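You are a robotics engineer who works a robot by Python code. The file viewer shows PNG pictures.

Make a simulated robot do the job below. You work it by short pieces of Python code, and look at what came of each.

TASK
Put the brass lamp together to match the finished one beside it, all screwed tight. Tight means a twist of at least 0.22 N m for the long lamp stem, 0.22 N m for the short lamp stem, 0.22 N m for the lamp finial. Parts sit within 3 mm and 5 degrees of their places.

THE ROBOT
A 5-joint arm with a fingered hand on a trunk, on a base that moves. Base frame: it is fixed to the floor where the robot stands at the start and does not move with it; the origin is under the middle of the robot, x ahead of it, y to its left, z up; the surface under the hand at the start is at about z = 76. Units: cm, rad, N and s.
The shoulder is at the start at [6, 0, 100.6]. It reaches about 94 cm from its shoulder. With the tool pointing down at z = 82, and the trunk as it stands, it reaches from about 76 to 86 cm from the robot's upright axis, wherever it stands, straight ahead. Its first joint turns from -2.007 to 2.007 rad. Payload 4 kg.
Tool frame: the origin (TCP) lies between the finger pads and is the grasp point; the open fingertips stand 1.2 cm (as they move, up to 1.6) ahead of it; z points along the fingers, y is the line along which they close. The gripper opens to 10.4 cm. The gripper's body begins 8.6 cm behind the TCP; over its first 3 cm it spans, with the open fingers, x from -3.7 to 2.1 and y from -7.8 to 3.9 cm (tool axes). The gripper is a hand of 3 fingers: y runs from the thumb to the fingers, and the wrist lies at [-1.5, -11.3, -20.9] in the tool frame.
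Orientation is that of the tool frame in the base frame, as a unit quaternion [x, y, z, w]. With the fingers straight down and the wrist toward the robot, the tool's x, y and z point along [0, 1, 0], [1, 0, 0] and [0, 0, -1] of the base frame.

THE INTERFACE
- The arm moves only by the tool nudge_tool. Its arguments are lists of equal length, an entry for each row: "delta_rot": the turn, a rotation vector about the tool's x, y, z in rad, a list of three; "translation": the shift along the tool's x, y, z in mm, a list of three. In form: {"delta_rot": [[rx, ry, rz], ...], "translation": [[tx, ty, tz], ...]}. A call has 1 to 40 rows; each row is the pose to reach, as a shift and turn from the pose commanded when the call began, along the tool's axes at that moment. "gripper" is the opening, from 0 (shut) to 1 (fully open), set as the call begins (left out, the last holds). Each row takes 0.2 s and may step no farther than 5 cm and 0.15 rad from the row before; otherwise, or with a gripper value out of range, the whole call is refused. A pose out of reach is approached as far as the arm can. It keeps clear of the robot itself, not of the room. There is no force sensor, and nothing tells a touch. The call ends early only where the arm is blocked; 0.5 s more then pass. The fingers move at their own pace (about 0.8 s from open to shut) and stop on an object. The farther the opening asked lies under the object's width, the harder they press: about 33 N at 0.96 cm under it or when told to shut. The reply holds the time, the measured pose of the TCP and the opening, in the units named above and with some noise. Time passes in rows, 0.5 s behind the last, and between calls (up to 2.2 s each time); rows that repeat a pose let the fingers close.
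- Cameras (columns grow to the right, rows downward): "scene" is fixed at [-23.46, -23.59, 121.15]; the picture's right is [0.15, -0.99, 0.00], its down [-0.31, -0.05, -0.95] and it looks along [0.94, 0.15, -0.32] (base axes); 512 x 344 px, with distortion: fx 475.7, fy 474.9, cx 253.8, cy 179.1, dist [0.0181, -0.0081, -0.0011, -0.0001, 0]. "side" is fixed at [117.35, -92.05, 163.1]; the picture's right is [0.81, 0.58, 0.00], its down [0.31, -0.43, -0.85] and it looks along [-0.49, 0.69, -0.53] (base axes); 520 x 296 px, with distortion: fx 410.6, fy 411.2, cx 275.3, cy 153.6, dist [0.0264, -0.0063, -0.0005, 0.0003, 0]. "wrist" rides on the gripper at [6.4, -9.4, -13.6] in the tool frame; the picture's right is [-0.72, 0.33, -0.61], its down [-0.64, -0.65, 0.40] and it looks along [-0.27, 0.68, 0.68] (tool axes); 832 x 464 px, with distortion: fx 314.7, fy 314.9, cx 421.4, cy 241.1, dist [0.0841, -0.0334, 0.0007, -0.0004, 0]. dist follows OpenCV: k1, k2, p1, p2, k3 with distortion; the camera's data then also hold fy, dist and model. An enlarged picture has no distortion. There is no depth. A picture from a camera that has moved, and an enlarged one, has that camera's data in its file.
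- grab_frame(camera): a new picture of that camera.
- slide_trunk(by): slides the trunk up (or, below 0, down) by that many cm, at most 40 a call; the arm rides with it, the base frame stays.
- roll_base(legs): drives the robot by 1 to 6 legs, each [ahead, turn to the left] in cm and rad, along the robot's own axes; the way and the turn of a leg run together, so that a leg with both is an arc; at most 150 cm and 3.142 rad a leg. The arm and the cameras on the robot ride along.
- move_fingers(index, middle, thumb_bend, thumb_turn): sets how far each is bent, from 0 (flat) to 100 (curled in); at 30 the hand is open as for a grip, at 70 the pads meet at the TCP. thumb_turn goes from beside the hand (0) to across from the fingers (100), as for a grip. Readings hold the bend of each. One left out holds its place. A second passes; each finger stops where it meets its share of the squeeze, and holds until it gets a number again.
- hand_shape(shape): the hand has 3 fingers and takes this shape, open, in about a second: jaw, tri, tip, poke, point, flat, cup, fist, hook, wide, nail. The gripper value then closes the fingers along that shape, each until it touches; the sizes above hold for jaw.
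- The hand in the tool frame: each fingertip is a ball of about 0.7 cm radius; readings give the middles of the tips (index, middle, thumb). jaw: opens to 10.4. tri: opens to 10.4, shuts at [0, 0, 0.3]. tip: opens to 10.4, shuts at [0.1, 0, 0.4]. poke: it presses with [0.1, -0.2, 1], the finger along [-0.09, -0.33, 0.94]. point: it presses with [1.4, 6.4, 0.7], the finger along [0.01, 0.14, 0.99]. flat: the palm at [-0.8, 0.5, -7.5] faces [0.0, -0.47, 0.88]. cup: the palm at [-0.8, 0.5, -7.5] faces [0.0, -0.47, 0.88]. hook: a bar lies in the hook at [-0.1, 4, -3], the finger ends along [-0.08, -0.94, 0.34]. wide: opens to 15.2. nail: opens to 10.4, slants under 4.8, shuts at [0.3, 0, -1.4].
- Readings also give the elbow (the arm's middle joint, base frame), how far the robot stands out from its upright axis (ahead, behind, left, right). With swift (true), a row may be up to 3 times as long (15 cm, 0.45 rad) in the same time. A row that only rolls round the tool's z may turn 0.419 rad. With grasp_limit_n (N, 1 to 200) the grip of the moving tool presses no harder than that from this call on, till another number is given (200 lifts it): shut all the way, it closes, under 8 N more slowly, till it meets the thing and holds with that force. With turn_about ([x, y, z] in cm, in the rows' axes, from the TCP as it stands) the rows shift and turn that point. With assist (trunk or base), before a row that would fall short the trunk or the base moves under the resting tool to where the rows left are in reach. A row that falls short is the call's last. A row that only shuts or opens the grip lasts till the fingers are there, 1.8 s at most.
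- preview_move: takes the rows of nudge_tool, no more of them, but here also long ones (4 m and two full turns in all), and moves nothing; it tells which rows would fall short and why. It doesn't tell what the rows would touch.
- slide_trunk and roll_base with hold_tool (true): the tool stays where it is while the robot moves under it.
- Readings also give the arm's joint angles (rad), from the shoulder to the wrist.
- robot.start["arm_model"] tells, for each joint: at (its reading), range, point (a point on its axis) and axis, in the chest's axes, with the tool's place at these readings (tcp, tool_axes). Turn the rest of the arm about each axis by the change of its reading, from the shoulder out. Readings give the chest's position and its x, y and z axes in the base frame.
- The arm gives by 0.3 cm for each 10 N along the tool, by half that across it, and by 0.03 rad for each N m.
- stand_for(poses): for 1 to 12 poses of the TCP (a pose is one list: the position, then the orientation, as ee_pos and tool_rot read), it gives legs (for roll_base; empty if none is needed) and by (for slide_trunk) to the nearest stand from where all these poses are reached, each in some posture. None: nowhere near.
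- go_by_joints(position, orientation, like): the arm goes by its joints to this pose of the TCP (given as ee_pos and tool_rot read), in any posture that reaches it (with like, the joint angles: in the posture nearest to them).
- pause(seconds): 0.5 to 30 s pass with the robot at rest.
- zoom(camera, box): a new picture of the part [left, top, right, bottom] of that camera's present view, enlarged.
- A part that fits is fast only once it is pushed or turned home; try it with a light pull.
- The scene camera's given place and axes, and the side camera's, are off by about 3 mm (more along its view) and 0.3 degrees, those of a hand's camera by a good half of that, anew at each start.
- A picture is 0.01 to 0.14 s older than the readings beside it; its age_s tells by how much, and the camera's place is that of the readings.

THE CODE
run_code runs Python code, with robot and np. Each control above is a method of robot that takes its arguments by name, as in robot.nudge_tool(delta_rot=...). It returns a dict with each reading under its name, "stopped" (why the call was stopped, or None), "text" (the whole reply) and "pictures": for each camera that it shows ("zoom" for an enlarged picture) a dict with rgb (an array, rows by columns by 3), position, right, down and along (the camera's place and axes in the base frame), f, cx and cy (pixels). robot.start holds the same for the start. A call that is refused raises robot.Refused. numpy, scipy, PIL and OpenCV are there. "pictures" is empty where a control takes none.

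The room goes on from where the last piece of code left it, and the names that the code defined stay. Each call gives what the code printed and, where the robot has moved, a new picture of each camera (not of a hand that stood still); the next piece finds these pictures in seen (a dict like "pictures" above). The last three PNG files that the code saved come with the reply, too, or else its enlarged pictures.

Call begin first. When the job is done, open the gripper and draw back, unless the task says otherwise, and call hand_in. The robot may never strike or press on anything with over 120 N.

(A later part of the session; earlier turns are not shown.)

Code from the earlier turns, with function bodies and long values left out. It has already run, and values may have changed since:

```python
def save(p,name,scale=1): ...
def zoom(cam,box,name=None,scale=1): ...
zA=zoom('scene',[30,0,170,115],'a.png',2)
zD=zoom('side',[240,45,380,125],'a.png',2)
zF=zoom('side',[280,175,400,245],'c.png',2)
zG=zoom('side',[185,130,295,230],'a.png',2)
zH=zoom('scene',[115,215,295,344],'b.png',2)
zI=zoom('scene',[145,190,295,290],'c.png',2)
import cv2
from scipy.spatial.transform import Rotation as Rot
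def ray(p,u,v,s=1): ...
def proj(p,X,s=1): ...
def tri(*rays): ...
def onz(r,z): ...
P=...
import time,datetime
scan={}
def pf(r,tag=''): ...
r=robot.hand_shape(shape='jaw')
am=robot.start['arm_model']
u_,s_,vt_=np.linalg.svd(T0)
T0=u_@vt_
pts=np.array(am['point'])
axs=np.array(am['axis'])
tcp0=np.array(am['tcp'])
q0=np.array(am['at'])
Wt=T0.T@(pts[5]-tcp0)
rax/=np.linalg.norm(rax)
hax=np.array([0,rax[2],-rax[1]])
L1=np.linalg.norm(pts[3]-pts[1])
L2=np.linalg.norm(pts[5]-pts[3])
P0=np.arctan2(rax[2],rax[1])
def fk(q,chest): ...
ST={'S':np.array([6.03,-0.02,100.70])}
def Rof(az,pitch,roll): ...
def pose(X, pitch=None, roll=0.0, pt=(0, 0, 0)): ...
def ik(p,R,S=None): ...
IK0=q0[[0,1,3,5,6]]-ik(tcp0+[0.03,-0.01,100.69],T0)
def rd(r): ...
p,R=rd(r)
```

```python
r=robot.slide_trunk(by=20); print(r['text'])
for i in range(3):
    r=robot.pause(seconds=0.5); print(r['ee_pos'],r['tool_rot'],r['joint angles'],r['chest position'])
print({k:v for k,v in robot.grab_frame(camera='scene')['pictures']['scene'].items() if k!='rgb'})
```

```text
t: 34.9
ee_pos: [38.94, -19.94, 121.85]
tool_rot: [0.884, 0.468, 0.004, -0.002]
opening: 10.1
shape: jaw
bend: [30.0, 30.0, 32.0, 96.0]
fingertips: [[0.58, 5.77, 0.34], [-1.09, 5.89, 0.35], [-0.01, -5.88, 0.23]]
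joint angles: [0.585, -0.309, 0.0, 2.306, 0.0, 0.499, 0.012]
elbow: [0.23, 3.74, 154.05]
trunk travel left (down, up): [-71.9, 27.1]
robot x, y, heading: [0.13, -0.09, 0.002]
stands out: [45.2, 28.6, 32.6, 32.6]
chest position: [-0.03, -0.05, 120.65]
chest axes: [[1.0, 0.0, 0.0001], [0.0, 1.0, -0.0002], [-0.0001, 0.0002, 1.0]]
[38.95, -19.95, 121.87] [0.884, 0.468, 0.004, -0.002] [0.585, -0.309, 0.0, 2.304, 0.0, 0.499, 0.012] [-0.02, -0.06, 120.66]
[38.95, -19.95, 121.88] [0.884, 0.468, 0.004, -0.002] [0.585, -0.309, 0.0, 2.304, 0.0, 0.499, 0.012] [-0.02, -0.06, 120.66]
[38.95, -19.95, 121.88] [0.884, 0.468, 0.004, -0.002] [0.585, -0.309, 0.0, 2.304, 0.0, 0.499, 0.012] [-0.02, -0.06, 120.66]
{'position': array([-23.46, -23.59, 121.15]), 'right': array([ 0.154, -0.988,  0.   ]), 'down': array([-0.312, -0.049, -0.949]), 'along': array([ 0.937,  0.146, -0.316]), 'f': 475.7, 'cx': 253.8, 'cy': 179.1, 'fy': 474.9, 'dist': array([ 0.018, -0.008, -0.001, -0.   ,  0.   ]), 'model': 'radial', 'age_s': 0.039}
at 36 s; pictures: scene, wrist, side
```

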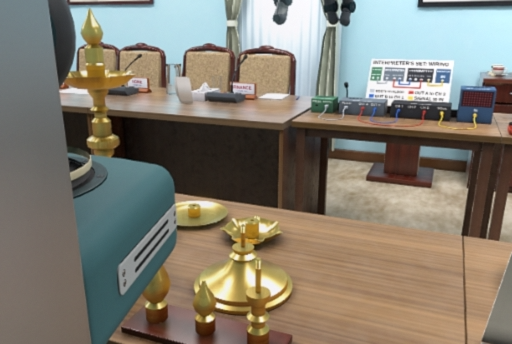

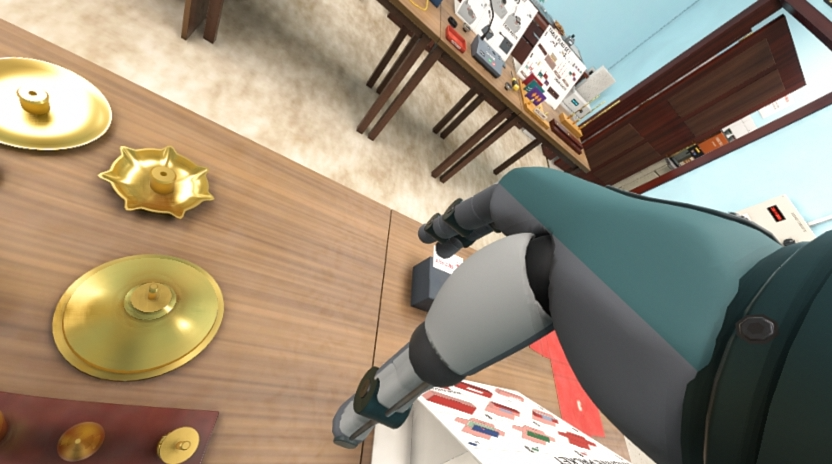

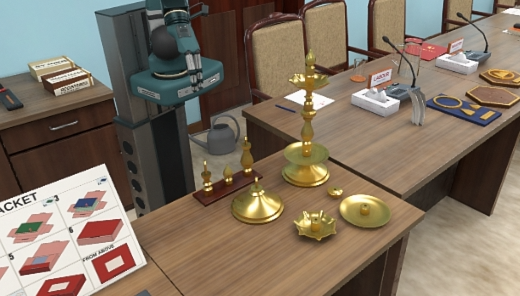

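```python
LOG=[]
def upd(r):
    ST['r']=r; ST['S']=np.array([6.0,-0.02,r['chest position'][2]]); return r
def err(r=None):
    r=r or ST['r']; p,R=rd(r); return p-ST['p'], Rot.from_matrix(R@ST['R'].T).as_rotvec()
def rep(tag=''):
    r=ST['r']; e=err(r)
    print(tag,'t',r['t'],'pos',r['ee_pos'],'dp',e[0],'dr',e[1],'open',r['opening'],'q',[r['joint angles'][i] for i in (0,1,3,5,6)],'stop',r['stopped'])
def sync(X,pitch=None,roll=0.,pt=(0,0,0)):
    pitch=P0 if pitch is None else pitch
    p,R=pose(X,pitch,roll,pt)
    r=robot.go_by_joints(position=p.tolist(),orientation=Rot.from_matrix(R).as_quat().tolist(),like=ST['r']['joint angles'])
    ST.update(p=p,R=R,pitch=pitch,roll=roll); upd(r); return r
def rows(path):
    p0,R0=ST['p'],ST['R']
    return dict(translation=[(R0.T@(p-p0)*10).tolist() for p,R in path],delta_rot=[Rot.from_matrix(R0.T@R).as_rotvec().tolist() for p,R in path])
LIM=np.array([[-1.95,1.95],[-0.305,2.7],[0.05,2.555],[-2,2],[-2.99,2.99]])
def feas(path):
    for p,R in path:
        q=ik(p,R)
        if q is None: return 'out of reach'
        q=q+IK0
        if (q<LIM[:,0]).any() or (q>LIM[:,1]).any(): return 'limit %s at %s'%(q,p)
    return None
def run(path,**kw):
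    f=feas(path)
    if f: raise Exception(f)
    for i in range(0,len(path),40):
        seg=path[i:i+40]
        r=robot.nudge_tool(**rows(seg),**kw); ST['p'],ST['R']=seg[-1]; upd(r)
        if r['stopped']: print('STOPPED',r['text']); raise Exception('stopped')
    return r
def here(pt=(0,0,0)): return ST['p']+ST['R']@np.array(pt,float)
def mkpath(X=None,pitch=None,roll=None,pt=(0,0,0),v=2.0,w=0.1,hold=0,ease=True):
    X0=here(pt); X=X0 if X is None else np.array(X,float)
    pitch=ST['pitch'] if pitch is None else pitch; roll=ST['roll'] if roll is None else roll
    pe,Re=pose(X,pitch,roll,pt)
    ang=max(abs(pitch-ST['pitch'])+abs(roll-ST['roll']),np.linalg.norm(Rot.from_matrix(Re@ST['R'].T).as_rotvec()))
    n=max(np.linalg.norm(X-X0)/v,ang/w)
    n=max(1,int(np.ceil(n*(1.5 if ease else 1))))
    ts=np.arange(1,n+1)/n
    if ease: ts=ts*ts*(3-2*ts)
    path=[pose(X0+(X-X0)*t,ST['pitch']+(pitch-ST['pitch'])*t,ST['roll']+(roll-ST['roll'])*t,pt) for t in ts]
    return path+[path[-1]]*hold,pitch,roll
def mv(X=None,pitch=None,roll=None,pt=(0,0,0),v=2.0,w=0.1,hold=1,ease=True,**kw):
    path,pitch,roll=mkpath(X,pitch,roll,pt,v,w,hold,ease)
    r=run(path,**kw); ST['pitch']=pitch; ST['roll']=roll; return r
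def dmv(dx=0,dy=0,dz=0,**kw): return mv(here()+[dx,dy,dz],**kw)
def grip(g,n=3,**kw): return run([(ST['p'],ST['R'])]*n,gripper=float(g),**kw)
def trunk(by,hold=False):
    r=robot.slide_trunk(by=by,hold_tool=True) if hold else robot.slide_trunk(by=by)
    if not hold: ST['p']=ST['p']+[0,0,by]
    return upd(r)
upd(r)
r=sync([46,-20,116]); rep(); print(r['text'])
mv([55,-18,108]); rep()
mv([64,-14,98]); rep()
print({k:v for k,v in ST['r']['pictures']['wrist'].items() if k!='rgb'})
```

```text
t 37.6 pos [45.97, -20.01, 116.08] dp [-0.03 -0.01  0.08] dr [-0.002 -0.001  0.001] open 10.1 q [0.497, -0.042, 2.238, 0.297, -0.003] stop None
t: 37.6
ee_pos: [45.97, -20.01, 116.08]
tool_rot: [0.859, 0.512, 0.0, 0.001]
opening: 10.1
shape: jaw
bend: [30.0, 30.0, 32.0, 96.0]
fingertips: [[0.58, 5.77, 0.34], [-1.09, 5.89, 0.35], [-0.01, -5.88, 0.23]]
joint angles: [0.497, -0.042, 0.0, 2.238, 0.0, 0.297, -0.003]
elbow: [8.16, -1.05, 154.97]
trunk travel left (down, up): [-71.9, 27.1]
robot x, y, heading: [0.13, -0.09, 0.002]
stands out: [52.5, 28.6, 32.6, 32.6]
chest position: [-0.04, -0.06, 120.66]
chest axes: [[1.0, 0.0, 0.0002], [0.0, 1.0, -0.0001], [-0.0002, 0.0001, 1.0]]
 t 40.1 pos [54.97, -18.12, 107.95] dp [-0.03 -0.12 -0.05] dr [ 0.002  0.004 -0.004] open 10.1 q [0.382, 0.302, 2.073, 0.126, 0.0] stop None
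 t 42.8 pos [64.02, -13.97, 98.07] dp [0.02 0.03 0.07] dr [ 0.003  0.002 -0.005] open 10.1 q [0.262, 0.668, 1.824, 0.007, 0.003] stop None
Traceback (most recent call last):
  File "code10", line 59, in <module>
    print({k:v for k,v in ST['r']['pictures']['wrist'].items() if k!='rgb'})
                          ~~~~~~~~~~~~~~~~~~~^^^^^^^^^
KeyError: 'wrist'
at 43 s; pictures: scene, wrist, side
```

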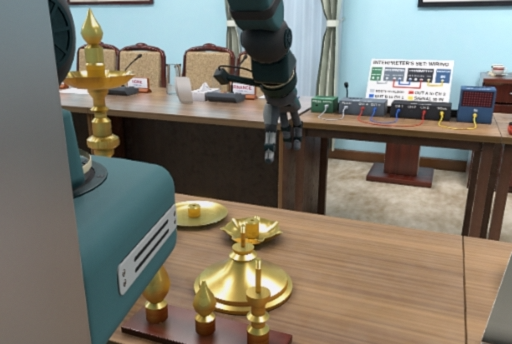

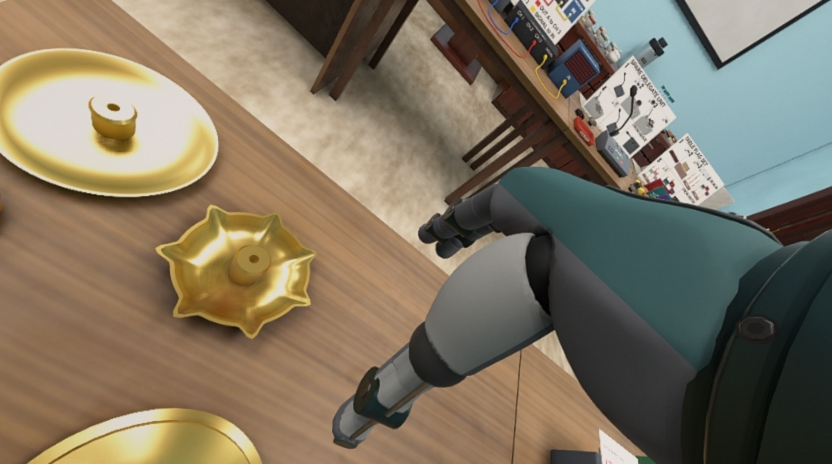

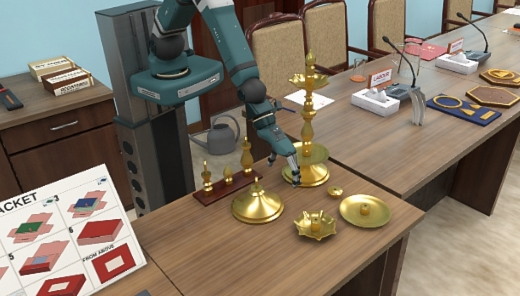

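```python
FEAT={k:tri(*P[k])[0] for k in P}
def grab(cam): return robot.grab_frame(camera=cam)['pictures'][cam]
def zoomat(cam,X,mag=6,name=None,scale=1,pic=None):
    p=pic or grab(cam); H,W=p['rgb'].shape[:2]
    u,v=proj(p,X)[0]; w=W/mag/2;h=H/mag/2
    u=np.clip(u,w,W-w);v=np.clip(v,h,H-h)
    return zoom(cam,[float(u-w),float(v-h),float(u+w),float(v+h)],name,scale)
def vis(p,X,m=15):
    d=np.array(X)-p['position']
    if d@p['along']<0.5*np.linalg.norm(d): return False
    u,v=proj(p,X)[0];H,W=p['rgb'].shape[:2]
    return m<u<W-m and m<v<H-m
VIEWS=[]
def view():
    r=upd(robot.pause(seconds=0.5)); p=grab('wrist')
    V=dict(r=r,pic=p,z={},cmd=(ST['p'].copy(),ST['R'].copy()))
    for k in ('base_tip','tray_hole','bowl_hole','ring_hole','long_tip','short_tip','fin_tip'):
        if vis(p,FEAT[k]): V['z'][k]=zoomat('wrist',FEAT[k],pic=p)
    VIEWS.append(V); rep(str(list(V['z'])))
view()
for X,pi,ro in [([70,-4,96],P0,0),([66,-8,100],1.5,0),([64,-10,100],1.5,-0.8),([62,-14,100],1.5,-1.6),([60,-16,102],1.5,-2.4),([56,-16,104],1.5,-0.8),([55,-12,102],1.3,0),([52,-11,98],P0,0)]:
    mv(X,pi,ro,v=2.5,w=0.13); view()
def sheet(ims,name,cols=3,w=None):
    ims=[i['rgb'] if isinstance(i,dict) else i for i in ims]
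    h0,w0=ims[0].shape[:2]
    if w: h0=int(h0*w/w0);w0=w
    rws=(len(ims)+cols-1)//cols
    S=np.zeros((rws*h0,cols*w0,3),np.uint8)
    for i,m in enumerate(ims): S[i//cols*h0:(i//cols+1)*h0,i%cols*w0:(i%cols+1)*w0]=cv2.resize(m,(w0,h0),interpolation=cv2.INTER_AREA)
    save(S,name)
sheet([V['pic'] for V in VIEWS],'a.png',3,520)
```

```text
['tray_hole', 'bowl_hole'] t 43.3 pos [64.01, -13.98, 98.06] dp [0.01 0.02 0.06] dr [ 0.003  0.002 -0.005] open 10.1 q [0.262, 0.668, 1.824, 0.007, 0.003] stop None
['tray_hole', 'bowl_hole', 'ring_hole'] t 45.9 pos [70.14, -3.93, 96.04] dp [0.14 0.07 0.04] dr [-0.003 -0.003 -0.001] open 10.1 q [0.086, 0.801, 1.639, 0.054, 0.0] stop None
['tray_hole', 'bowl_hole', 'ring_hole'] t 48.5 pos [66.14, -7.88, 100.06] dp [0.14 0.12 0.06] dr [0.001 0.003 0.   ] open 10.1 q [0.155, 0.941, 1.134, 0.998, 0.0] stop None
['base_tip', 'tray_hole', 'bowl_hole', 'ring_hole'] t 51.2 pos [63.96, -10.09, 100.0] dp [-0.04 -0.09  0.  ] dr [ 0.001 -0.003  0.002] open 10.1 q [0.147, 0.881, 1.246, 0.941, -0.803] stop None
['base_tip', 'tray_hole', 'bowl_hole', 'ring_hole'] t 54.2 pos [62.04, -14.02, 99.96] dp [ 0.04 -0.02 -0.04] dr [0.002 0.002 0.001] open 10.1 q [0.183, 0.791, 1.419, 0.864, -1.602] stop None
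['base_tip', 'tray_hole', 'bowl_hole', 'ring_hole'] t 57.3 pos [60.09, -15.9, 101.89] dp [ 0.09  0.1  -0.11] dr [-0.002  0.003  0.001] open 10.1 q [0.227, 0.648, 1.625, 0.801, -2.402] stop None
['base_tip', 'tray_hole', 'bowl_hole', 'ring_hole', 'short_tip', 'fin_tip'] t 62.1 pos [56.08, -16.01, 104.04] dp [ 0.08 -0.01  0.04] dr [ 0.    -0.001  0.002] open 10.1 q [0.281, 0.646, 1.55, 0.876, -0.801] stop None
['base_tip', 'tray_hole', 'bowl_hole', 'ring_hole'] t 65.3 pos [55.0, -11.97, 101.95] dp [ 0.    0.03 -0.05] dr [-0.     0.     0.001] open 10.1 q [0.271, 0.517, 1.848, 0.506, 0.0] stop None
['base_tip', 'tray_hole', 'bowl_hole', 'ring_hole'] t 67.3 pos [51.96, -11.07, 98.06] dp [-0.04 -0.07  0.06] dr [-0. -0. -0.] open 10.1 q [0.267, 0.442, 2.274, -0.218, 0.002] stop None
at 67 s; pictures: scene, wrist, side, a.png
```

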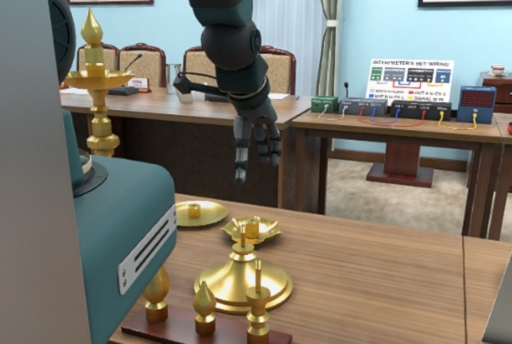

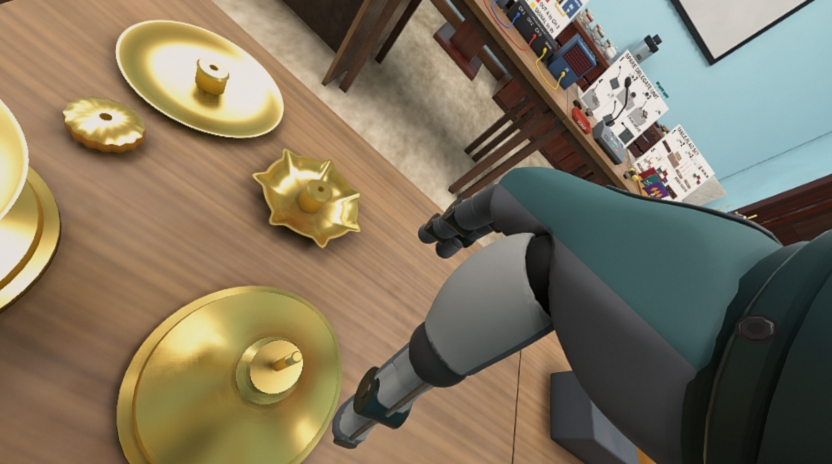

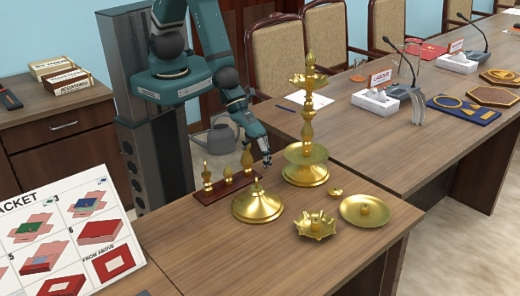

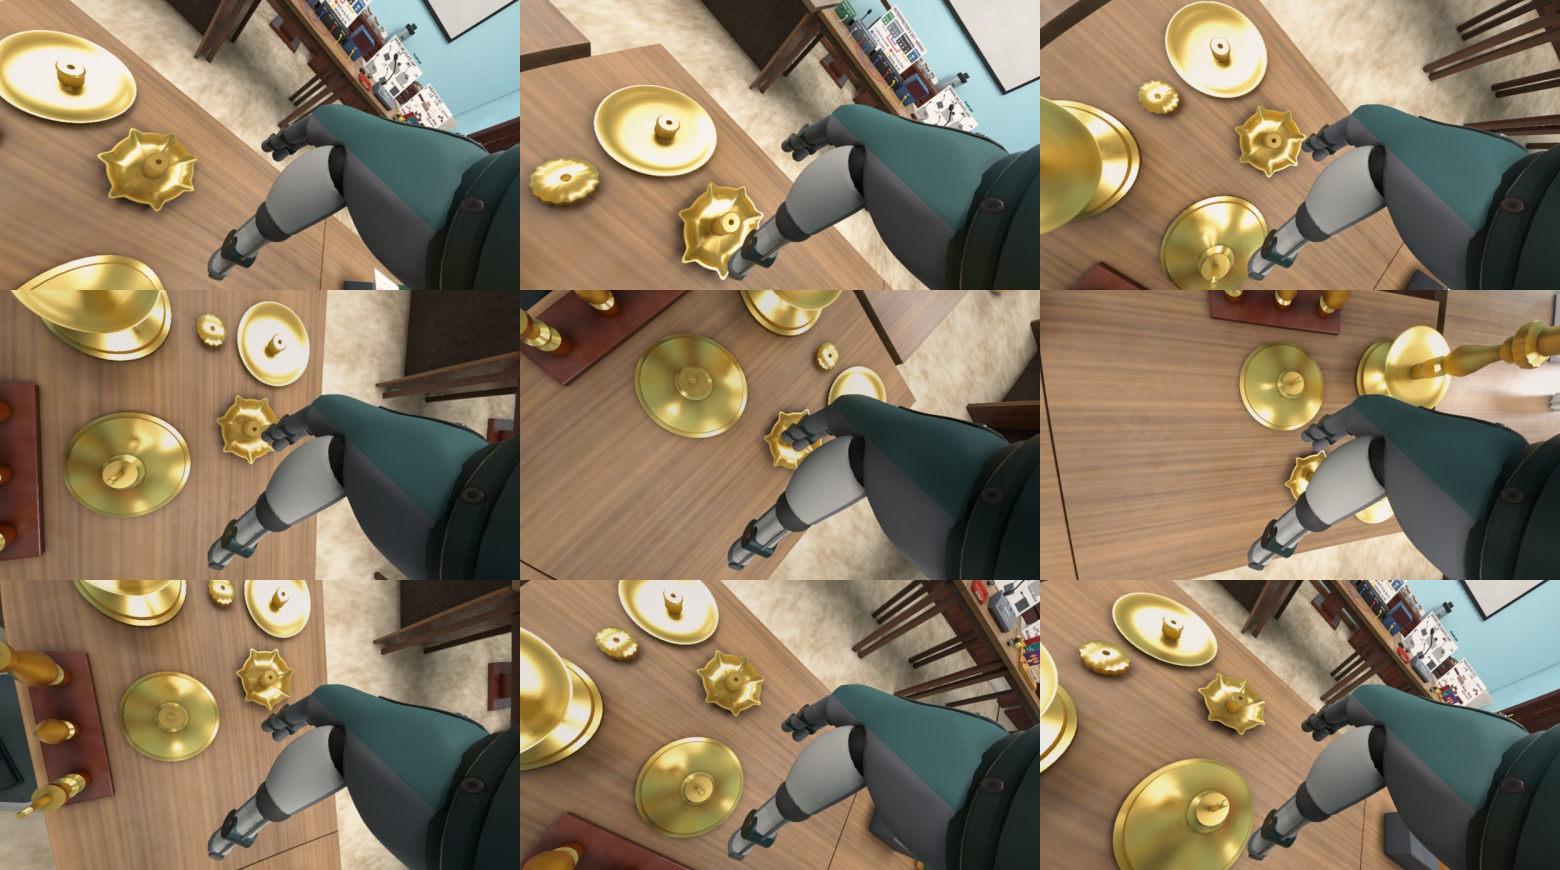

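```python
def crop(z,X,half=100):
    u,v=np.round(proj(z,X)[0]).astype(int)
    im=cv2.copyMakeBorder(z['rgb'],half*2,half*2,half*2,half*2,cv2.BORDER_CONSTANT)
    return im[v+half:v+3*half,u+half:u+3*half].copy(),(u-half,v-half)
ims=[];OFF={}
for k in ('tray_hole','bowl_hole','ring_hole','base_tip'):
    for i,V in enumerate(VIEWS):
        if k in V['z']:
            c,o=crop(V['z'][k],FEAT[k]); OFF[i,k]=o
        else: c=np.zeros((200,200,3),np.uint8)
        ims.append(c)
sheet(ims,'a.png',9)
print(VIEWS[0]['z']['tray_hole']['f'],VIEWS[0]['z']['tray_hole']['rgb'].shape)
for V in VIEWS:
    p,R=rd(V['r']); c=V['pic']
    print(R.T@(c['position']-p),R.T@c['right'],R.T@c['along'], fk(V['r']['joint angles'],V['r']['chest position'])[0]-p)
```

```text
1934.9 (461, 832, 3)
[  6.508  -9.43  -13.284] [-0.719  0.328 -0.613] [-0.268  0.682  0.68 ] [-0.01  -0.083 -0.006]
[  6.443  -9.535 -13.266] [-0.72   0.328 -0.611] [-0.266  0.684  0.68 ] [-0.173 -0.142 -0.018]
[  6.471  -9.409 -13.259] [-0.718  0.327 -0.614] [-0.269  0.684  0.678] [-0.08  -0.049 -0.009]
[  6.454  -9.295 -13.518] [-0.72   0.326 -0.613] [-0.271  0.681  0.68 ] [ 0.005 -0.077  0.098]
[  6.462  -9.319 -13.473] [-0.72   0.326 -0.613] [-0.268  0.684  0.679] [-0.028 -0.07   0.177]
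[  6.528  -9.418 -13.542] [-0.718  0.324 -0.616] [-0.271  0.685  0.676] [-0.204 -0.221  0.149]
[  6.518  -9.262 -13.565] [-0.719  0.326 -0.614] [-0.268  0.684  0.678] [-0.109 -0.045  0.024]
[  6.545  -9.331 -13.493] [-0.72   0.326 -0.612] [-0.269  0.682  0.68 ] [-0.024 -0.154  0.068]
[  6.619  -9.282 -13.37 ] [-0.72   0.326 -0.613] [-0.269  0.683  0.679] [-0.023 -0.009 -0.023]
at 67 s; pictures: a.png
```

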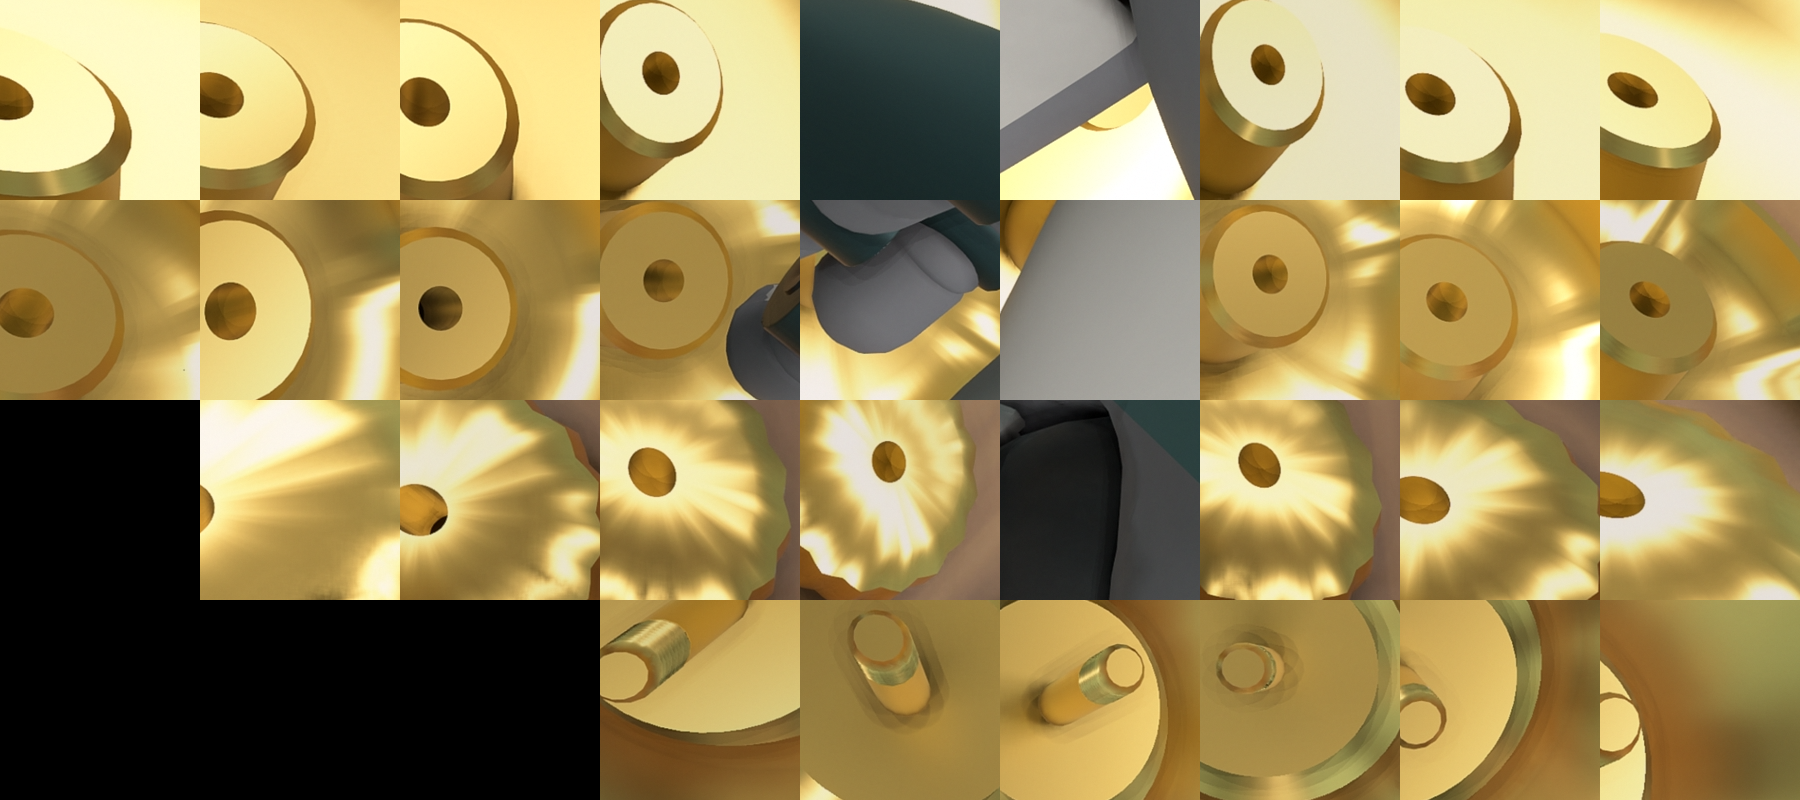

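```python
from scipy import ndimage as ndi, optimize as opt
M0={'tray_hole':{0:(8,103),1:(18,95),2:(25,102),3:(61,73),6:(68,64),7:(30,94),8:(33,90)},
'bowl_hole':{0:(26,113),1:(30,111),2:(40,108),3:(64,81),6:(70,74),7:(47,102),8:(50,99)},
'ring_hole':{1:(-20,108),2:(18,110),3:(52,72),4:(89,61),6:(59,65),7:(20,100),8:(14,97)},
'base_tip':{3:(23,76),4:(77,38),5:(125,66),6:(43,68),7:(21,121),8:(12,120)}}
def circ(X,rad,n=72,a0=0,a1=2*np.pi):
    a=np.linspace(a0,a1,n,endpoint=False); return np.array(X)+rad*np.stack([np.cos(a),np.sin(a),0*a],1)
def fitcirc(z,uv,zc,rad,sr=4,rs=(0.85,1.15),sig=1.0):
    im=z['rgb'].astype(float)
    gx=np.stack([ndi.gaussian_filter(im[...,c],sig,order=(0,1)) for c in range(3)]);gy=np.stack([ndi.gaussian_filter(im[...,c],sig,order=(1,0)) for c in range(3)])
    def sc(x):
        X=onz(ray(z,x[0],x[1]),zc); e=proj(z,circ(X,x[2]*rad)); t=np.roll(e,-1,0)-np.roll(e,1,0); t/=np.linalg.norm(t,axis=1)[:,None]
        g=np.stack([ndi.map_coordinates(gx[c],[e[:,1],e[:,0]],order=1)*t[:,1]-ndi.map_coordinates(gy[c],[e[:,1],e[:,0]],order=1)*t[:,0] for c in range(3)])
        return -np.sqrt(np.linalg.norm(g,axis=0)).mean()
    best=min(((sc([uv[0]+a,uv[1]+b,s]),a,b,s) for a in np.linspace(-sr,sr,7) for b in np.linspace(-sr,sr,7) for s in np.linspace(*rs,7)))
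    x0=np.array([uv[0]+best[1],uv[1]+best[2],best[3]])
    o=opt.minimize(sc,x0,method='Nelder-Mead',options=dict(initial_simplex=np.vstack([x0,x0+np.diag([1,1,.03])]),xatol=.01,fatol=1e-4))
    return o.x[:2],o.x[2]*rad,-o.fun
OBS=[]
for k in M0:
    X,res=tri(*[ray(VIEWS[i]['z'][k],OFF[i,k][0]+m[0],OFF[i,k][1]+m[1]) for i,m in M0[k].items()]); print(k,X,res)
    for i,m in M0[k].items():
        z=VIEWS[i]['z'][k]; uv,rad,s=fitcirc(z,np.add(OFF[i,k],m),X[2],0.3 if 'tip' in k else 0.4)
        print('  ',i,uv-np.add(OFF[i,k],m),round(rad,3),round(s,2)); OBS.append((i,k,uv))
Ct=np.array([6.5,-9.36,-13.42]); Rc_t=np.array([[-0.7196,0.3263,-0.6131],[0,0,0],[-0.2688,0.683,0.679]]);Rc_t[1]=np.cross(Rc_t[2],Rc_t[0]);u_,s_,vt_=np.linalg.svd(Rc_t);Rc_t=(u_@vt_).T
def camR(p): return np.stack([p['right'],p['down'],p['along']],1)
def src(V,mode):
    if mode=='cam': return np.array(V['pic']['position']),camR(V['pic'])
    p,R={'ee':rd(V['r']),'fk':fk(V['r']['joint angles'],[0,0,V['r']['chest position'][2]]),'cmd':V['cmd']}[mode]
    return p+R@Ct,R@Rc_t
KS=list(M0)
for mode in ('cam','ee','fk','cmd'):
    def res(x):
        out=[]
        for i,k,uv in OBS:
            c,Rc=src(VIEWS[i],mode); c=c+Rc@x[:3]; Rc=Rc@Rot.from_rotvec(x[3:6]).as_matrix(); z=VIEWS[i]['z'][k]
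            Y=Rc.T@(x[6+3*KS.index(k):9+3*KS.index(k)]-c)
            out+=[Y[0]-Y[2]*(uv[0]-z['cx'])/z['f'],Y[1]-Y[2]*(uv[1]-z['cy'])/z['f']]
        return np.r_[out,x[:3]*0.03/0.2,x[3:6]*0.03/0.004]
    o=opt.least_squares(res,np.r_[np.zeros(6),np.concatenate([FEAT[k] for k in KS])])
    print(mode,'rms',np.std(o.fun[:-6]).round(4),o.x[:6],o.x[6:].reshape(-1,3).tolist())
```

```text
tray_hole [80.398  8.808 78.807] [0.102, 0.077, 0.14, 0.248, 0.169, 0.135, 0.045]
   0 [-12.903  -6.917] 0.433 9.63
   1 [-3.777 -0.488] 0.431 9.23
   2 [-1.606 -0.464] 0.432 9.52
   3 [-0.614 -0.471] 0.432 9.62
   6 [-0.258  0.266] 0.433 9.25
   7 [ 0.11  -0.518] 0.432 9.57
   8 [-0.655 -0.709] 0.43 9.32
bowl_hole [71.371 -6.992 79.804] [0.076, 0.119, 0.131, 0.317, 0.167, 0.105, 0.069]
   0 [-1.548 -0.745] 0.434 4.82
   1 [ 0.021 -0.361] 0.434 8.27
   2 [-0.09  -0.111] 0.433 7.39
   3 [-0.77  -0.768] 0.436 5.36
   6 [-0.049 -0.195] 0.436 6.14
   7 [-0.388 -0.707] 0.434 5.4
   8 [-0.575 -0.081] 0.432 4.83
ring_hole [67.863 11.828 78.077] [0.076, 0.191, 0.205, 0.194, 0.083, 0.172, 0.015]
   1 [-19.386   3.337] 0.434 8.59
   2 [-1.026 -0.573] 0.434 8.54
   3 [-0.172 -0.331] 0.434 8.9
   4 [-0.444  0.582] 0.432 8.65
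   6 [ 0.346 -0.124] 0.434 9.23
   7 [-1.585 -0.583] 0.434 8.93
   8 [-8.151 -3.268] 0.433 8.95
base_tip [50.304 -9.016 87.793] [0.246, 0.165, 0.159, 0.047, 0.193, 0.22]
   3 [-4.177 -0.763] 0.3 6.68
   4 [ 1.501 -0.499] 0.299 3.57
   5 [-1.11   1.195] 0.298 6.7
   6 [-0.23   0.076] 0.299 3.78
   7 [-2.74   1.017] 0.299 6.62
   8 [1.442 3.929] 0.298 7.93
cam rms 0.0583 [ 0.329 -0.193  0.187 -0.001 -0.002 -0.003] [[80.48072102319566, 8.661698012773257, 79.01220657258465], [71.57337711026987, -7.088838898708469, 79.98299314654817], [68.005072051608, 11.706181382517208, 78.24841378223019], [50.56626756584422, -8.99498096330047, 88.29059064030356]]
ee rms 0.0472 [ 0.321 -0.063 -0.285  0.003  0.001  0.   ] [[80.79114910998514, 8.88834002710049, 78.94974963012312], [71.65786843663584, -7.103126006711068, 79.98026350709618], [68.11618152255275, 11.994740802706582, 78.1127658786723], [50.356777422070046, -9.020882251444846, 88.27233181858126]]
fk rms 0.0392 [ 0.25   0.086 -0.049  0.005  0.002  0.   ] [[80.65746290928449, 8.76264096010692, 78.89904353665126], [71.5828572278501, -7.176058168364454, 79.87051796665813], [68.00090872476244, 11.818750772081119, 78.17581008839058], [50.32463307482091, -9.106633512840931, 88.06603186499186]]
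cmd rms 0.0437 [ 0.212 -0.071 -0.105  0.002  0.003 -0.004] [[80.6106043611341, 8.774900501034153, 78.79792717226097], [71.53177527826992, -7.161023207225043, 79.95141266225959], [67.96459308696444, 11.81994176237346, 78.0694346691219], [50.3567059591279, -9.074649073199115, 88.07616265985658]]
at 67 s; pictures: none, as the robot has not moved
```

```python
FOBS=[('scene','base_tip',zI,668,243),('side','base_tip',zG,615,278),('scene','base_sh',zI,669,392),('side','base_sh',zG,617,340),
('scene','long_tip',zH,219,36),('side','long_tip',zG,554,35),('scene','long_sh',zH,227,147),('side','long_sh',zG,555,82),
('scene','short_tip',zH,796,235),('side','short_tip',zG,311,181),('scene','short_sh',zH,796,414),('side','short_sh',zG,319,256),
('scene','fin_tip',zH,504,353),('side','fin_tip',zG,443,201),('scene','tray_hole',zI,334,108),('side','tray_hole',zF,735,258),
('scene','bowl_hole',zI,731,210),('side','bowl_hole',zF,317,373),('scene','ring_hole',zI,133,266),('side','ring_hole',zF,479,120),
('scene','ref_tip',zA,449,54),('side','ref_tip',zD,527,22),('scene','rack_c',zH,977,645),('side','rack_c',zG,314,440)]
FOBS=[(c,k,z,(np.array([u,v])+.5)/2-.5) for c,k,z,u,v in FOBS]
KA=list(FEAT)
def ba():
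    def res(x):
        out=[];X=x[18:].reshape(-1,3)
        def one(c,Rc,d,k,z,uv,s):
            c=c+Rc@d[:3]; Rc=Rc@Rot.from_rotvec(d[3:6]).as_matrix(); Y=Rc.T@(X[KA.index(k)]-c)
            return [(Y[0]-Y[2]*(uv[0]-z['cx'])/z['f'])/s,(Y[1]-Y[2]*(uv[1]-z['cy'])/z['f'])/s]
        for i,k,uv in OBS:
            c,Rc=src(VIEWS[i],'fk'); out+=one(c,Rc,x[:6],k,VIEWS[i]['z'][k],uv,0.06)
        for cam,k,z,uv in FOBS:
            out+=one(np.array(z['position']),camR(z),x[6:12] if cam=='scene' else x[12:18],k,z,uv,0.04)
        for a in ('base','long','short'): out+=list((X[KA.index(a+'_tip')]-X[KA.index(a+'_sh')])[:2]/0.03)
        return np.r_[out,x[:3]/0.2,x[3:6]/0.003,x[6:9]/[.3,.3,.6],x[9:12]/0.005,x[12:15]/[.3,.3,.6],x[15:18]/0.005]
    o=opt.least_squares(res,np.r_[np.zeros(18),np.concatenate([FEAT[k] for k in KA])])
    return o
o=ba(); CAL={'wrist':o.x[:6],'scene':o.x[6:12],'side':o.x[12:18]}; print(CAL,np.std(o.fun))
cov=np.linalg.inv(o.jac.T@o.jac); sd=np.sqrt(np.diag(cov))
for i,k in enumerate(KA): FEAT[k]=o.x[18+3*i:21+3*i]; print(k,FEAT[k],sd[18+3*i:21+3*i])
def fix(z,cam,r=None):
    z=dict(z)
    if cam=='wrist':
        r=r or ST['r']; p,R=fk(r['joint angles'],[0,0,r['chest position'][2]]); c=p+R@Ct; Rc=R@Rc_t
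    else: c=np.array(z['position']);Rc=camR(z)
    d=CAL[cam]; c=c+Rc@d[:3]; Rc=Rc@Rot.from_rotvec(d[3:6]).as_matrix()
    z.update(position=c,right=Rc[:,0],down=Rc[:,1],along=Rc[:,2]); return z
def Z(cam,X,mag=6,name=None,scale=1):
    return fix(zoomat(cam,X,mag,name,scale,pic=fix(grab(cam),cam)),cam)
def prof(z,axis,pts_,s=2):
    # silhouette pixel -> (radius, height) about a vertical axis
    for u,v in pts_:
        o_,d=ray(z,u,v,s); t=(np.array(axis[:2])-o_[:2])@d[:2]/(d[:2]@d[:2]); X=o_+t*d
        print((u,v),'r %.2f z %.2f'%(np.linalg.norm(X[:2]-axis[:2]),X[2]))
print('long');prof(fix(zH,'scene'),FEAT['long_tip'],[(164,152),(290,145),(167,187),(291,180),(196,215),(270,208),(158,375),(327,362),(191,485),(311,475),(198,560),(314,552),(207,70),(234,70)])
print('short');prof(fix(zH,'scene'),FEAT['short_tip'],[(731,418),(861,415),(732,452),(860,450),(758,490),(834,490),(759,530),(735,545),(857,545),(759,590),(735,615),(857,615),(782,330),(811,330)])
print('fin');prof(fix(zH,'scene'),FEAT['fin_tip'],[(444,478),(574,472),(458,552),(566,547),(461,625),(567,620),(470,410),(545,410)])
print('tray');prof(fix(zI,'scene'),FEAT['tray_hole'],[(103,172),(566,152),(290,120),(378,117),(294,180),(377,178)])
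print('bowl');prof(fix(zI,'scene'),FEAT['bowl_hole'],[(510,267),(942,295),(682,220),(780,220),(687,318),(777,318)])
print('ring');prof(fix(zF,'side'),FEAT['ring_hole'],[(409,132),(548,132),(411,157),(546,157)])
print('base');prof(fix(zH,'scene'),FEAT['base_tip'],[(452,385),(980,385),(657,176),(774,172)])
```

```text
{'wrist': array([ 0.245,  0.048, -0.053,  0.004,  0.002, -0.   ]), 'scene': array([-0.395,  0.007, -0.358,  0.003, -0.008, -0.   ]), 'side': array([-0.081, -0.043, -0.029,  0.   , -0.002,  0.001])} 0.5894854106044982
base_tip [50.32  -9.115 88.052] [0.037 0.031 0.071]
base_sh [50.317 -9.117 83.909] [0.044 0.039 0.078]
long_tip [37.198  2.187 93.494] [0.081 0.064 0.087]
long_sh [37.173  2.184 90.229] [0.08  0.063 0.088]
short_tip [ 33.406 -14.418  90.742] [0.083 0.06  0.095]
short_sh [ 33.387 -14.416  85.647] [0.083 0.06  0.095]
fin_tip [35.248 -6.09  85.582] [0.083 0.061 0.091]
tray_hole [80.619  8.742 78.923] [0.054 0.05  0.082]
bowl_hole [71.564 -7.167 79.889] [0.036 0.033 0.07 ]
ring_hole [68.007 11.831 78.122] [0.043 0.051 0.08 ]
ref_tip [ 53.224  16.431 123.353] [0.117 0.128 0.099]
rack_c [ 36.316 -19.055  76.949] [0.084 0.067 0.1  ]
long
(164, 152) r 1.72 z 90.23
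(290, 145) r 1.71 z 90.06
(167, 187) r 1.72 z 89.16
(291, 180) r 1.67 z 88.98
(196, 215) r 1.00 z 88.20
(270, 208) r 1.04 z 88.17
(158, 375) r 2.40 z 83.35
(327, 362) r 2.33 z 83.11
(191, 485) r 1.75 z 79.62
(311, 475) r 1.67 z 79.43
(198, 560) r 1.74 z 77.09
(314, 552) r 1.60 z 76.82
(207, 70) r 0.39 z 92.55
(234, 70) r 0.33 z 92.47
short
(731, 418) r 1.70 z 85.51
(861, 415) r 1.67 z 85.61
(732, 452) r 1.69 z 84.49
(860, 450) r 1.66 z 84.56
(758, 490) r 1.01 z 83.33
(834, 490) r 0.98 z 83.34
(759, 530) r 0.99 z 82.11
(735, 545) r 1.63 z 81.67
(857, 545) r 1.60 z 81.68
(759, 590) r 1.00 z 80.26
(735, 615) r 1.64 z 79.49
(857, 615) r 1.62 z 79.50
(782, 330) r 0.38 z 88.07
(811, 330) r 0.37 z 88.07
fin
(444, 478) r 1.78 z 81.83
(574, 472) r 1.80 z 81.73
(458, 552) r 1.49 z 79.42
(566, 547) r 1.51 z 79.33
(461, 625) r 1.50 z 77.03
(567, 620) r 1.47 z 76.93
(470, 410) r 0.98 z 83.88
(545, 410) r 1.06 z 83.73
tray
(103, 172) r 8.23 z 77.18
(566, 152) r 8.23 z 77.01
(290, 120) r 1.58 z 78.56
(378, 117) r 1.54 z 78.50
(294, 180) r 1.54 z 76.24
(377, 178) r 1.42 z 76.14
bowl
(510, 267) r 7.18 z 78.13
(942, 295) r 6.83 z 77.05
(682, 220) r 1.60 z 79.53
(780, 220) r 1.56 z 79.51
(687, 318) r 1.47 z 76.06
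(777, 318) r 1.47 z 76.04
ring
(409, 132) r 2.78 z 77.17
(548, 132) r 2.79 z 77.90
(411, 157) r 2.61 z 75.91
(546, 157) r 2.81 z 76.63
base
(452, 385) r 8.86 z 76.71
(980, 385) r 8.81 z 76.38
(657, 176) r 1.91 z 83.77
(774, 172) r 1.92 z 83.85
at 67 s; pictures: none, as the robot has not moved
```

```python
trunk(-12); mv([60,-12,96]); trunk(-8,hold=True); rep()
za=fix(zoom('side',[130,0,340,200],'a.png',2),'side')
zb=fix(zoom('scene',[100,0,330,180],'b.png',2),'scene')
print(ST['r']['text'])
```

```text
t 73.5 pos [60.1, -12.14, 96.03] dp [ 0.1  -0.14  0.03] dr [ 0.002  0.001 -0.003] open 10.1 q [0.248, 0.253, 1.883, 0.361, 0.003] stop None
t: 73.5
ee_pos: [60.1, -12.14, 96.03]
tool_rot: [0.789, 0.614, 0.0, -0.001]
opening: 10.1
shape: jaw
bend: [31.0, 30.0, 32.0, 96.0]
fingertips: [[0.58, 5.77, 0.34], [-1.09, 5.89, 0.35], [-0.01, -5.88, 0.23]]
joint angles: [0.248, 0.253, 0.0, 1.883, 0.0, 0.361, 0.003]
elbow: [17.64, -2.93, 132.85]
trunk travel left (down, up): [-51.9, 47.1]
robot x, y, heading: [0.13, -0.09, 0.002]
stands out: [67.4, 28.6, 32.6, 32.6]
chest position: [0.01, 0.02, 100.76]
chest axes: [[1.0, 0.0, 0.0], [0.0, 1.0, 0.0], [0.0, 0.0, 1.0]]
at 74 s; pictures: scene, wrist, side, a.png, b.png
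```

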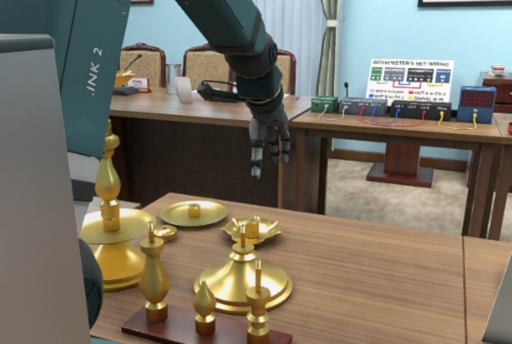

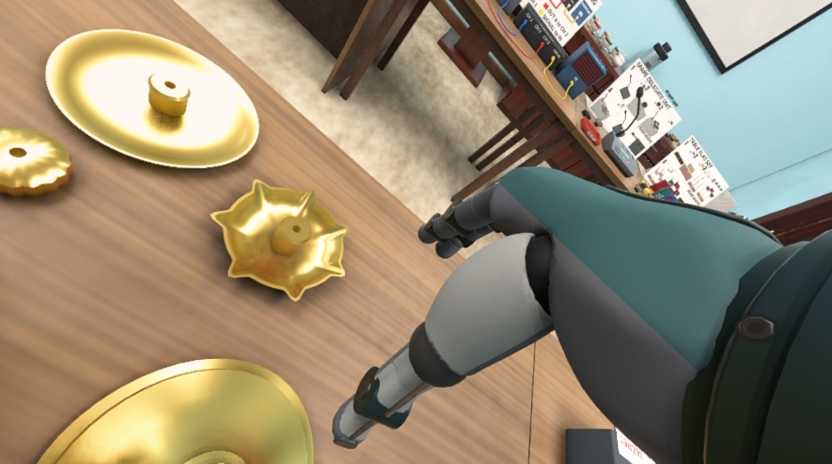

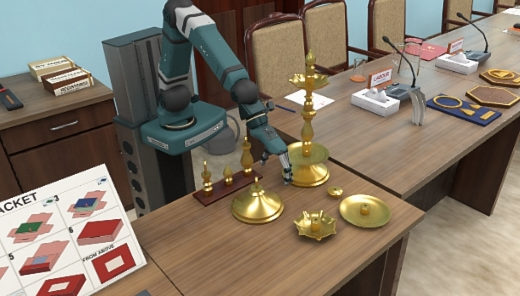

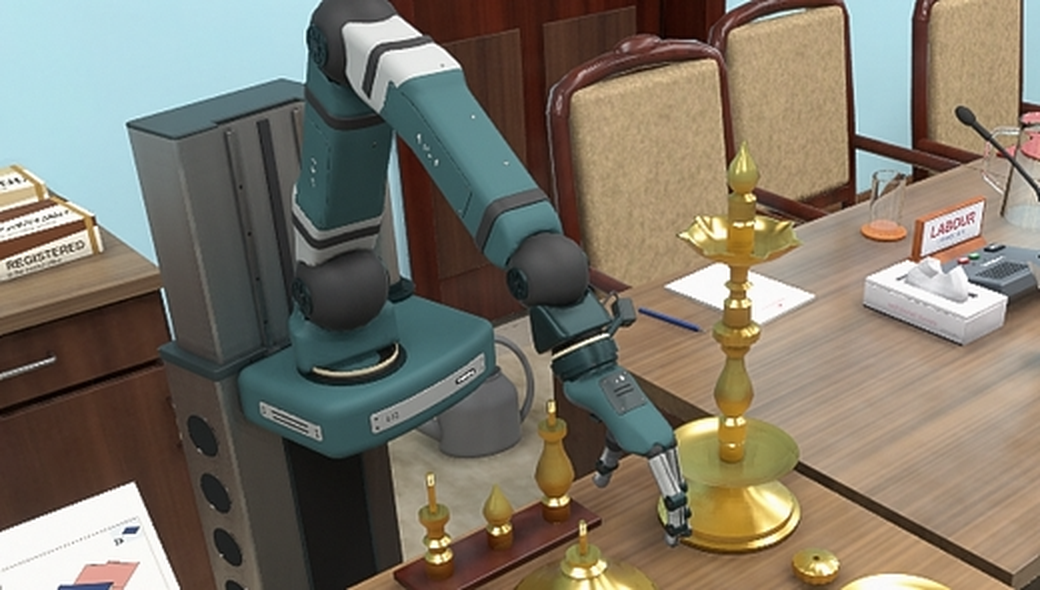

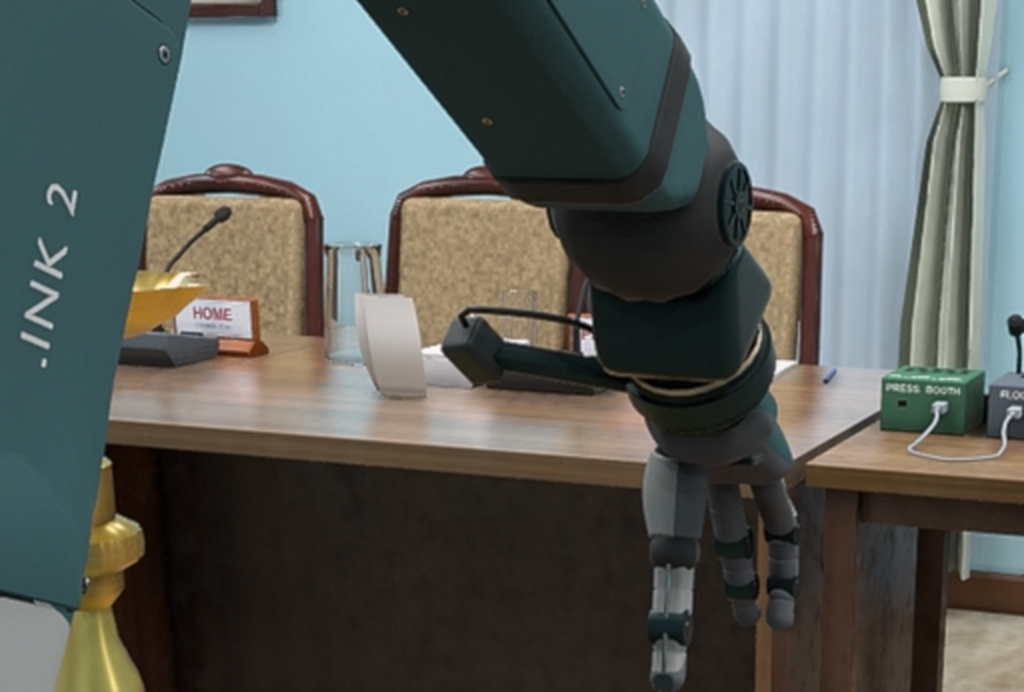

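```python
p,R=ST['p'],ST['R']; W=p+R@Wt; et=R[:,0]; er=R[:,1]
o_,d=ray(zb,738,205,2); X,rs=tri((o_,d),(W,et)); print('cap',(X-W)@et,rs)
o_,d=ray(za,521,284,2); X2,rs=tri((o_,d),(W,et)); print('cap',(X2-W)@et,rs)
for uv in [(548,212)]:
    X,rs=tri(ray(zb,*uv,2),(W,et)); print('left',(X-W)@et,rs)
# forearm edges against its centre line
E=np.array(ST['r']['elbow']); fa=(W-E)/np.linalg.norm(W-E)
for z_,uv in [(zb,(360,0)),(zb,(490,165)),(zb,(660,5)),(zb,(690,55)),(za,(440,190)),(za,(490,120)),(za,(485,250)),(za,(545,195))]:
    o_,d=ray(z_,*uv,2); n=np.cross(d,fa); n/=np.linalg.norm(n); print(uv,'offset',round((o_-E)@n,2),'normal lateral',round(n@et,2),'vert',round(n[2],2))
X,rs=tri(ray(zb,470,345,2),ray(za,622,310,2)); print('cam body',R.T@(X-p),rs)
REF=FEAT['ref_tip'].copy()
def refclear(p,R):
    W=p+R@Wt; az=np.arctan2(W[1]-ST['S'][1],W[0]-ST['S'][0]); d=REF[:2]-ST['S'][:2]
    lat=-d[0]*np.sin(az)+d[1]*np.cos(az); cam=p+R@np.array([7.2,-10.5,-14.6])
    return 'arm plane %.1f wrist %.1f (z %.0f) cam %.1f (z %.0f)'%(lat,np.linalg.norm(W[:2]-REF[:2]),W[2],np.linalg.norm(cam[:2]-REF[:2]),cam[2])
def ujoint(psi):
    # pitch, roll for which tool y is level and at azimuth psi from the arm plane
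    pit=np.arccos(rax[1]/np.cos(psi)); y=np.array([np.cos(psi),np.sin(psi),0]); R0=Rof(0,pit,0); r=R0@rax; h=R0@hax
    hh=(y-r*(y@r)); hh/=np.linalg.norm(hh)
    return pit,np.arctan2(np.cross(h,hh)@r,h@hh)
for psi in (0,-.1,.1,.2,.3,.45,-.3,-.45):
    pi_,ro=ujoint(psi); p,R=pose([80.6,8.74,78],pi_,ro); print(psi,round(pi_,3),round(ro,3),'z',R[:,2],'tray',refclear(p,R),'| ring',refclear(*pose([68,11.83,77.2],pi_,ro)))
```

```text
cap -3.931006874964546 [0.002, 0.002]
cap -3.3176211218221003 [0.061, 0.061]
left 4.157167803400247 [0.224, 0.224]
(360, 0) offset 2.26 normal lateral 0.62 vert -0.71
(490, 165) offset 3.08 normal lateral 0.6 vert -0.72
(660, 5) offset -4.82 normal lateral 0.75 vert -0.6
(690, 55) offset -4.68 normal lateral 0.74 vert -0.6
(440, 190) offset 3.21 normal lateral -0.81 vert -0.53
(490, 120) offset -4.95 normal lateral -0.76 vert -0.58
(485, 250) offset 3.39 normal lateral -0.81 vert -0.53
(545, 195) offset -4.38 normal lateral -0.76 vert -0.58
cam body [  6.763 -10.682 -14.879] [0.051, 0.051]
0 0.925 0.0 z [-0.  0. -1.] tray arm plane 11.8 wrist 19.2 (z 99) cam 16.3 (z 93) | ring arm plane 8.5 wrist 8.8 (z 98) cam 3.3 (z 92)
-0.1 0.921 0.125 z [ 0.001  0.076 -0.997] tray arm plane 12.1 wrist 19.2 (z 99) cam 17.0 (z 93) | ring arm plane 8.8 wrist 9.1 (z 98) cam 4.0 (z 92)
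0.1 0.921 -0.125 z [ 0.015 -0.074 -0.997] tray arm plane 11.5 wrist 19.0 (z 99) cam 15.5 (z 92) | ring arm plane 8.1 wrist 8.5 (z 98) cam 2.5 (z 91)
0.2 0.91 -0.251 z [ 0.046 -0.146 -0.988] tray arm plane 11.2 wrist 18.7 (z 99) cam 14.7 (z 91) | ring arm plane 7.7 wrist 8.1 (z 98) cam 1.6 (z 91)
0.3 0.889 -0.379 z [ 0.094 -0.213 -0.972] tray arm plane 10.9 wrist 18.1 (z 99) cam 13.8 (z 91) | ring arm plane 7.4 wrist 7.6 (z 98) cam 0.7 (z 90)
0.45 0.839 -0.576 z [ 0.198 -0.305 -0.931] tray arm plane 10.4 wrist 16.9 (z 98) cam 12.5 (z 89) | ring arm plane 6.8 wrist 6.8 (z 97) cam 1.6 (z 88)
-0.3 0.889 0.379 z [ 0.051  0.228 -0.972] tray arm plane 12.6 wrist 18.8 (z 98) cam 18.0 (z 94) | ring arm plane 9.4 wrist 9.5 (z 97) cam 5.0 (z 93)
-0.45 0.839 0.576 z [ 0.134  0.339 -0.931] tray arm plane 12.9 wrist 18.0 (z 97) cam 18.3 (z 94) | ring arm plane 9.8 wrist 9.8 (z 96) cam 5.2 (z 93)
at 74 s; pictures: none, as the robot has not moved
```

```python
trunk(-8,hold=True)
mv([77,-4,90],gripper=0.58); mv([80,2,82]); rep(); print(refclear(ST['p'],ST['R']), ST['r']['fingertips'])
zoom('side',[220,60,420,240],'a.png',2);
```

```text
t 80.8 pos [80.02, 1.83, 82.07] dp [ 0.02 -0.17  0.07] dr [-0.001  0.001 -0.004] open 5.91 q [-0.005, 0.864, 1.068, 0.565, 0.002] stop None
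arm plane 16.1 wrist 22.3 (z 103) cam 17.8 (z 97) [[0.6, 3.66, 0.33], [-1.14, 3.66, 0.37], [0.01, -3.84, 0.34]]
at 81 s; pictures: scene, wrist, side, a.png
```

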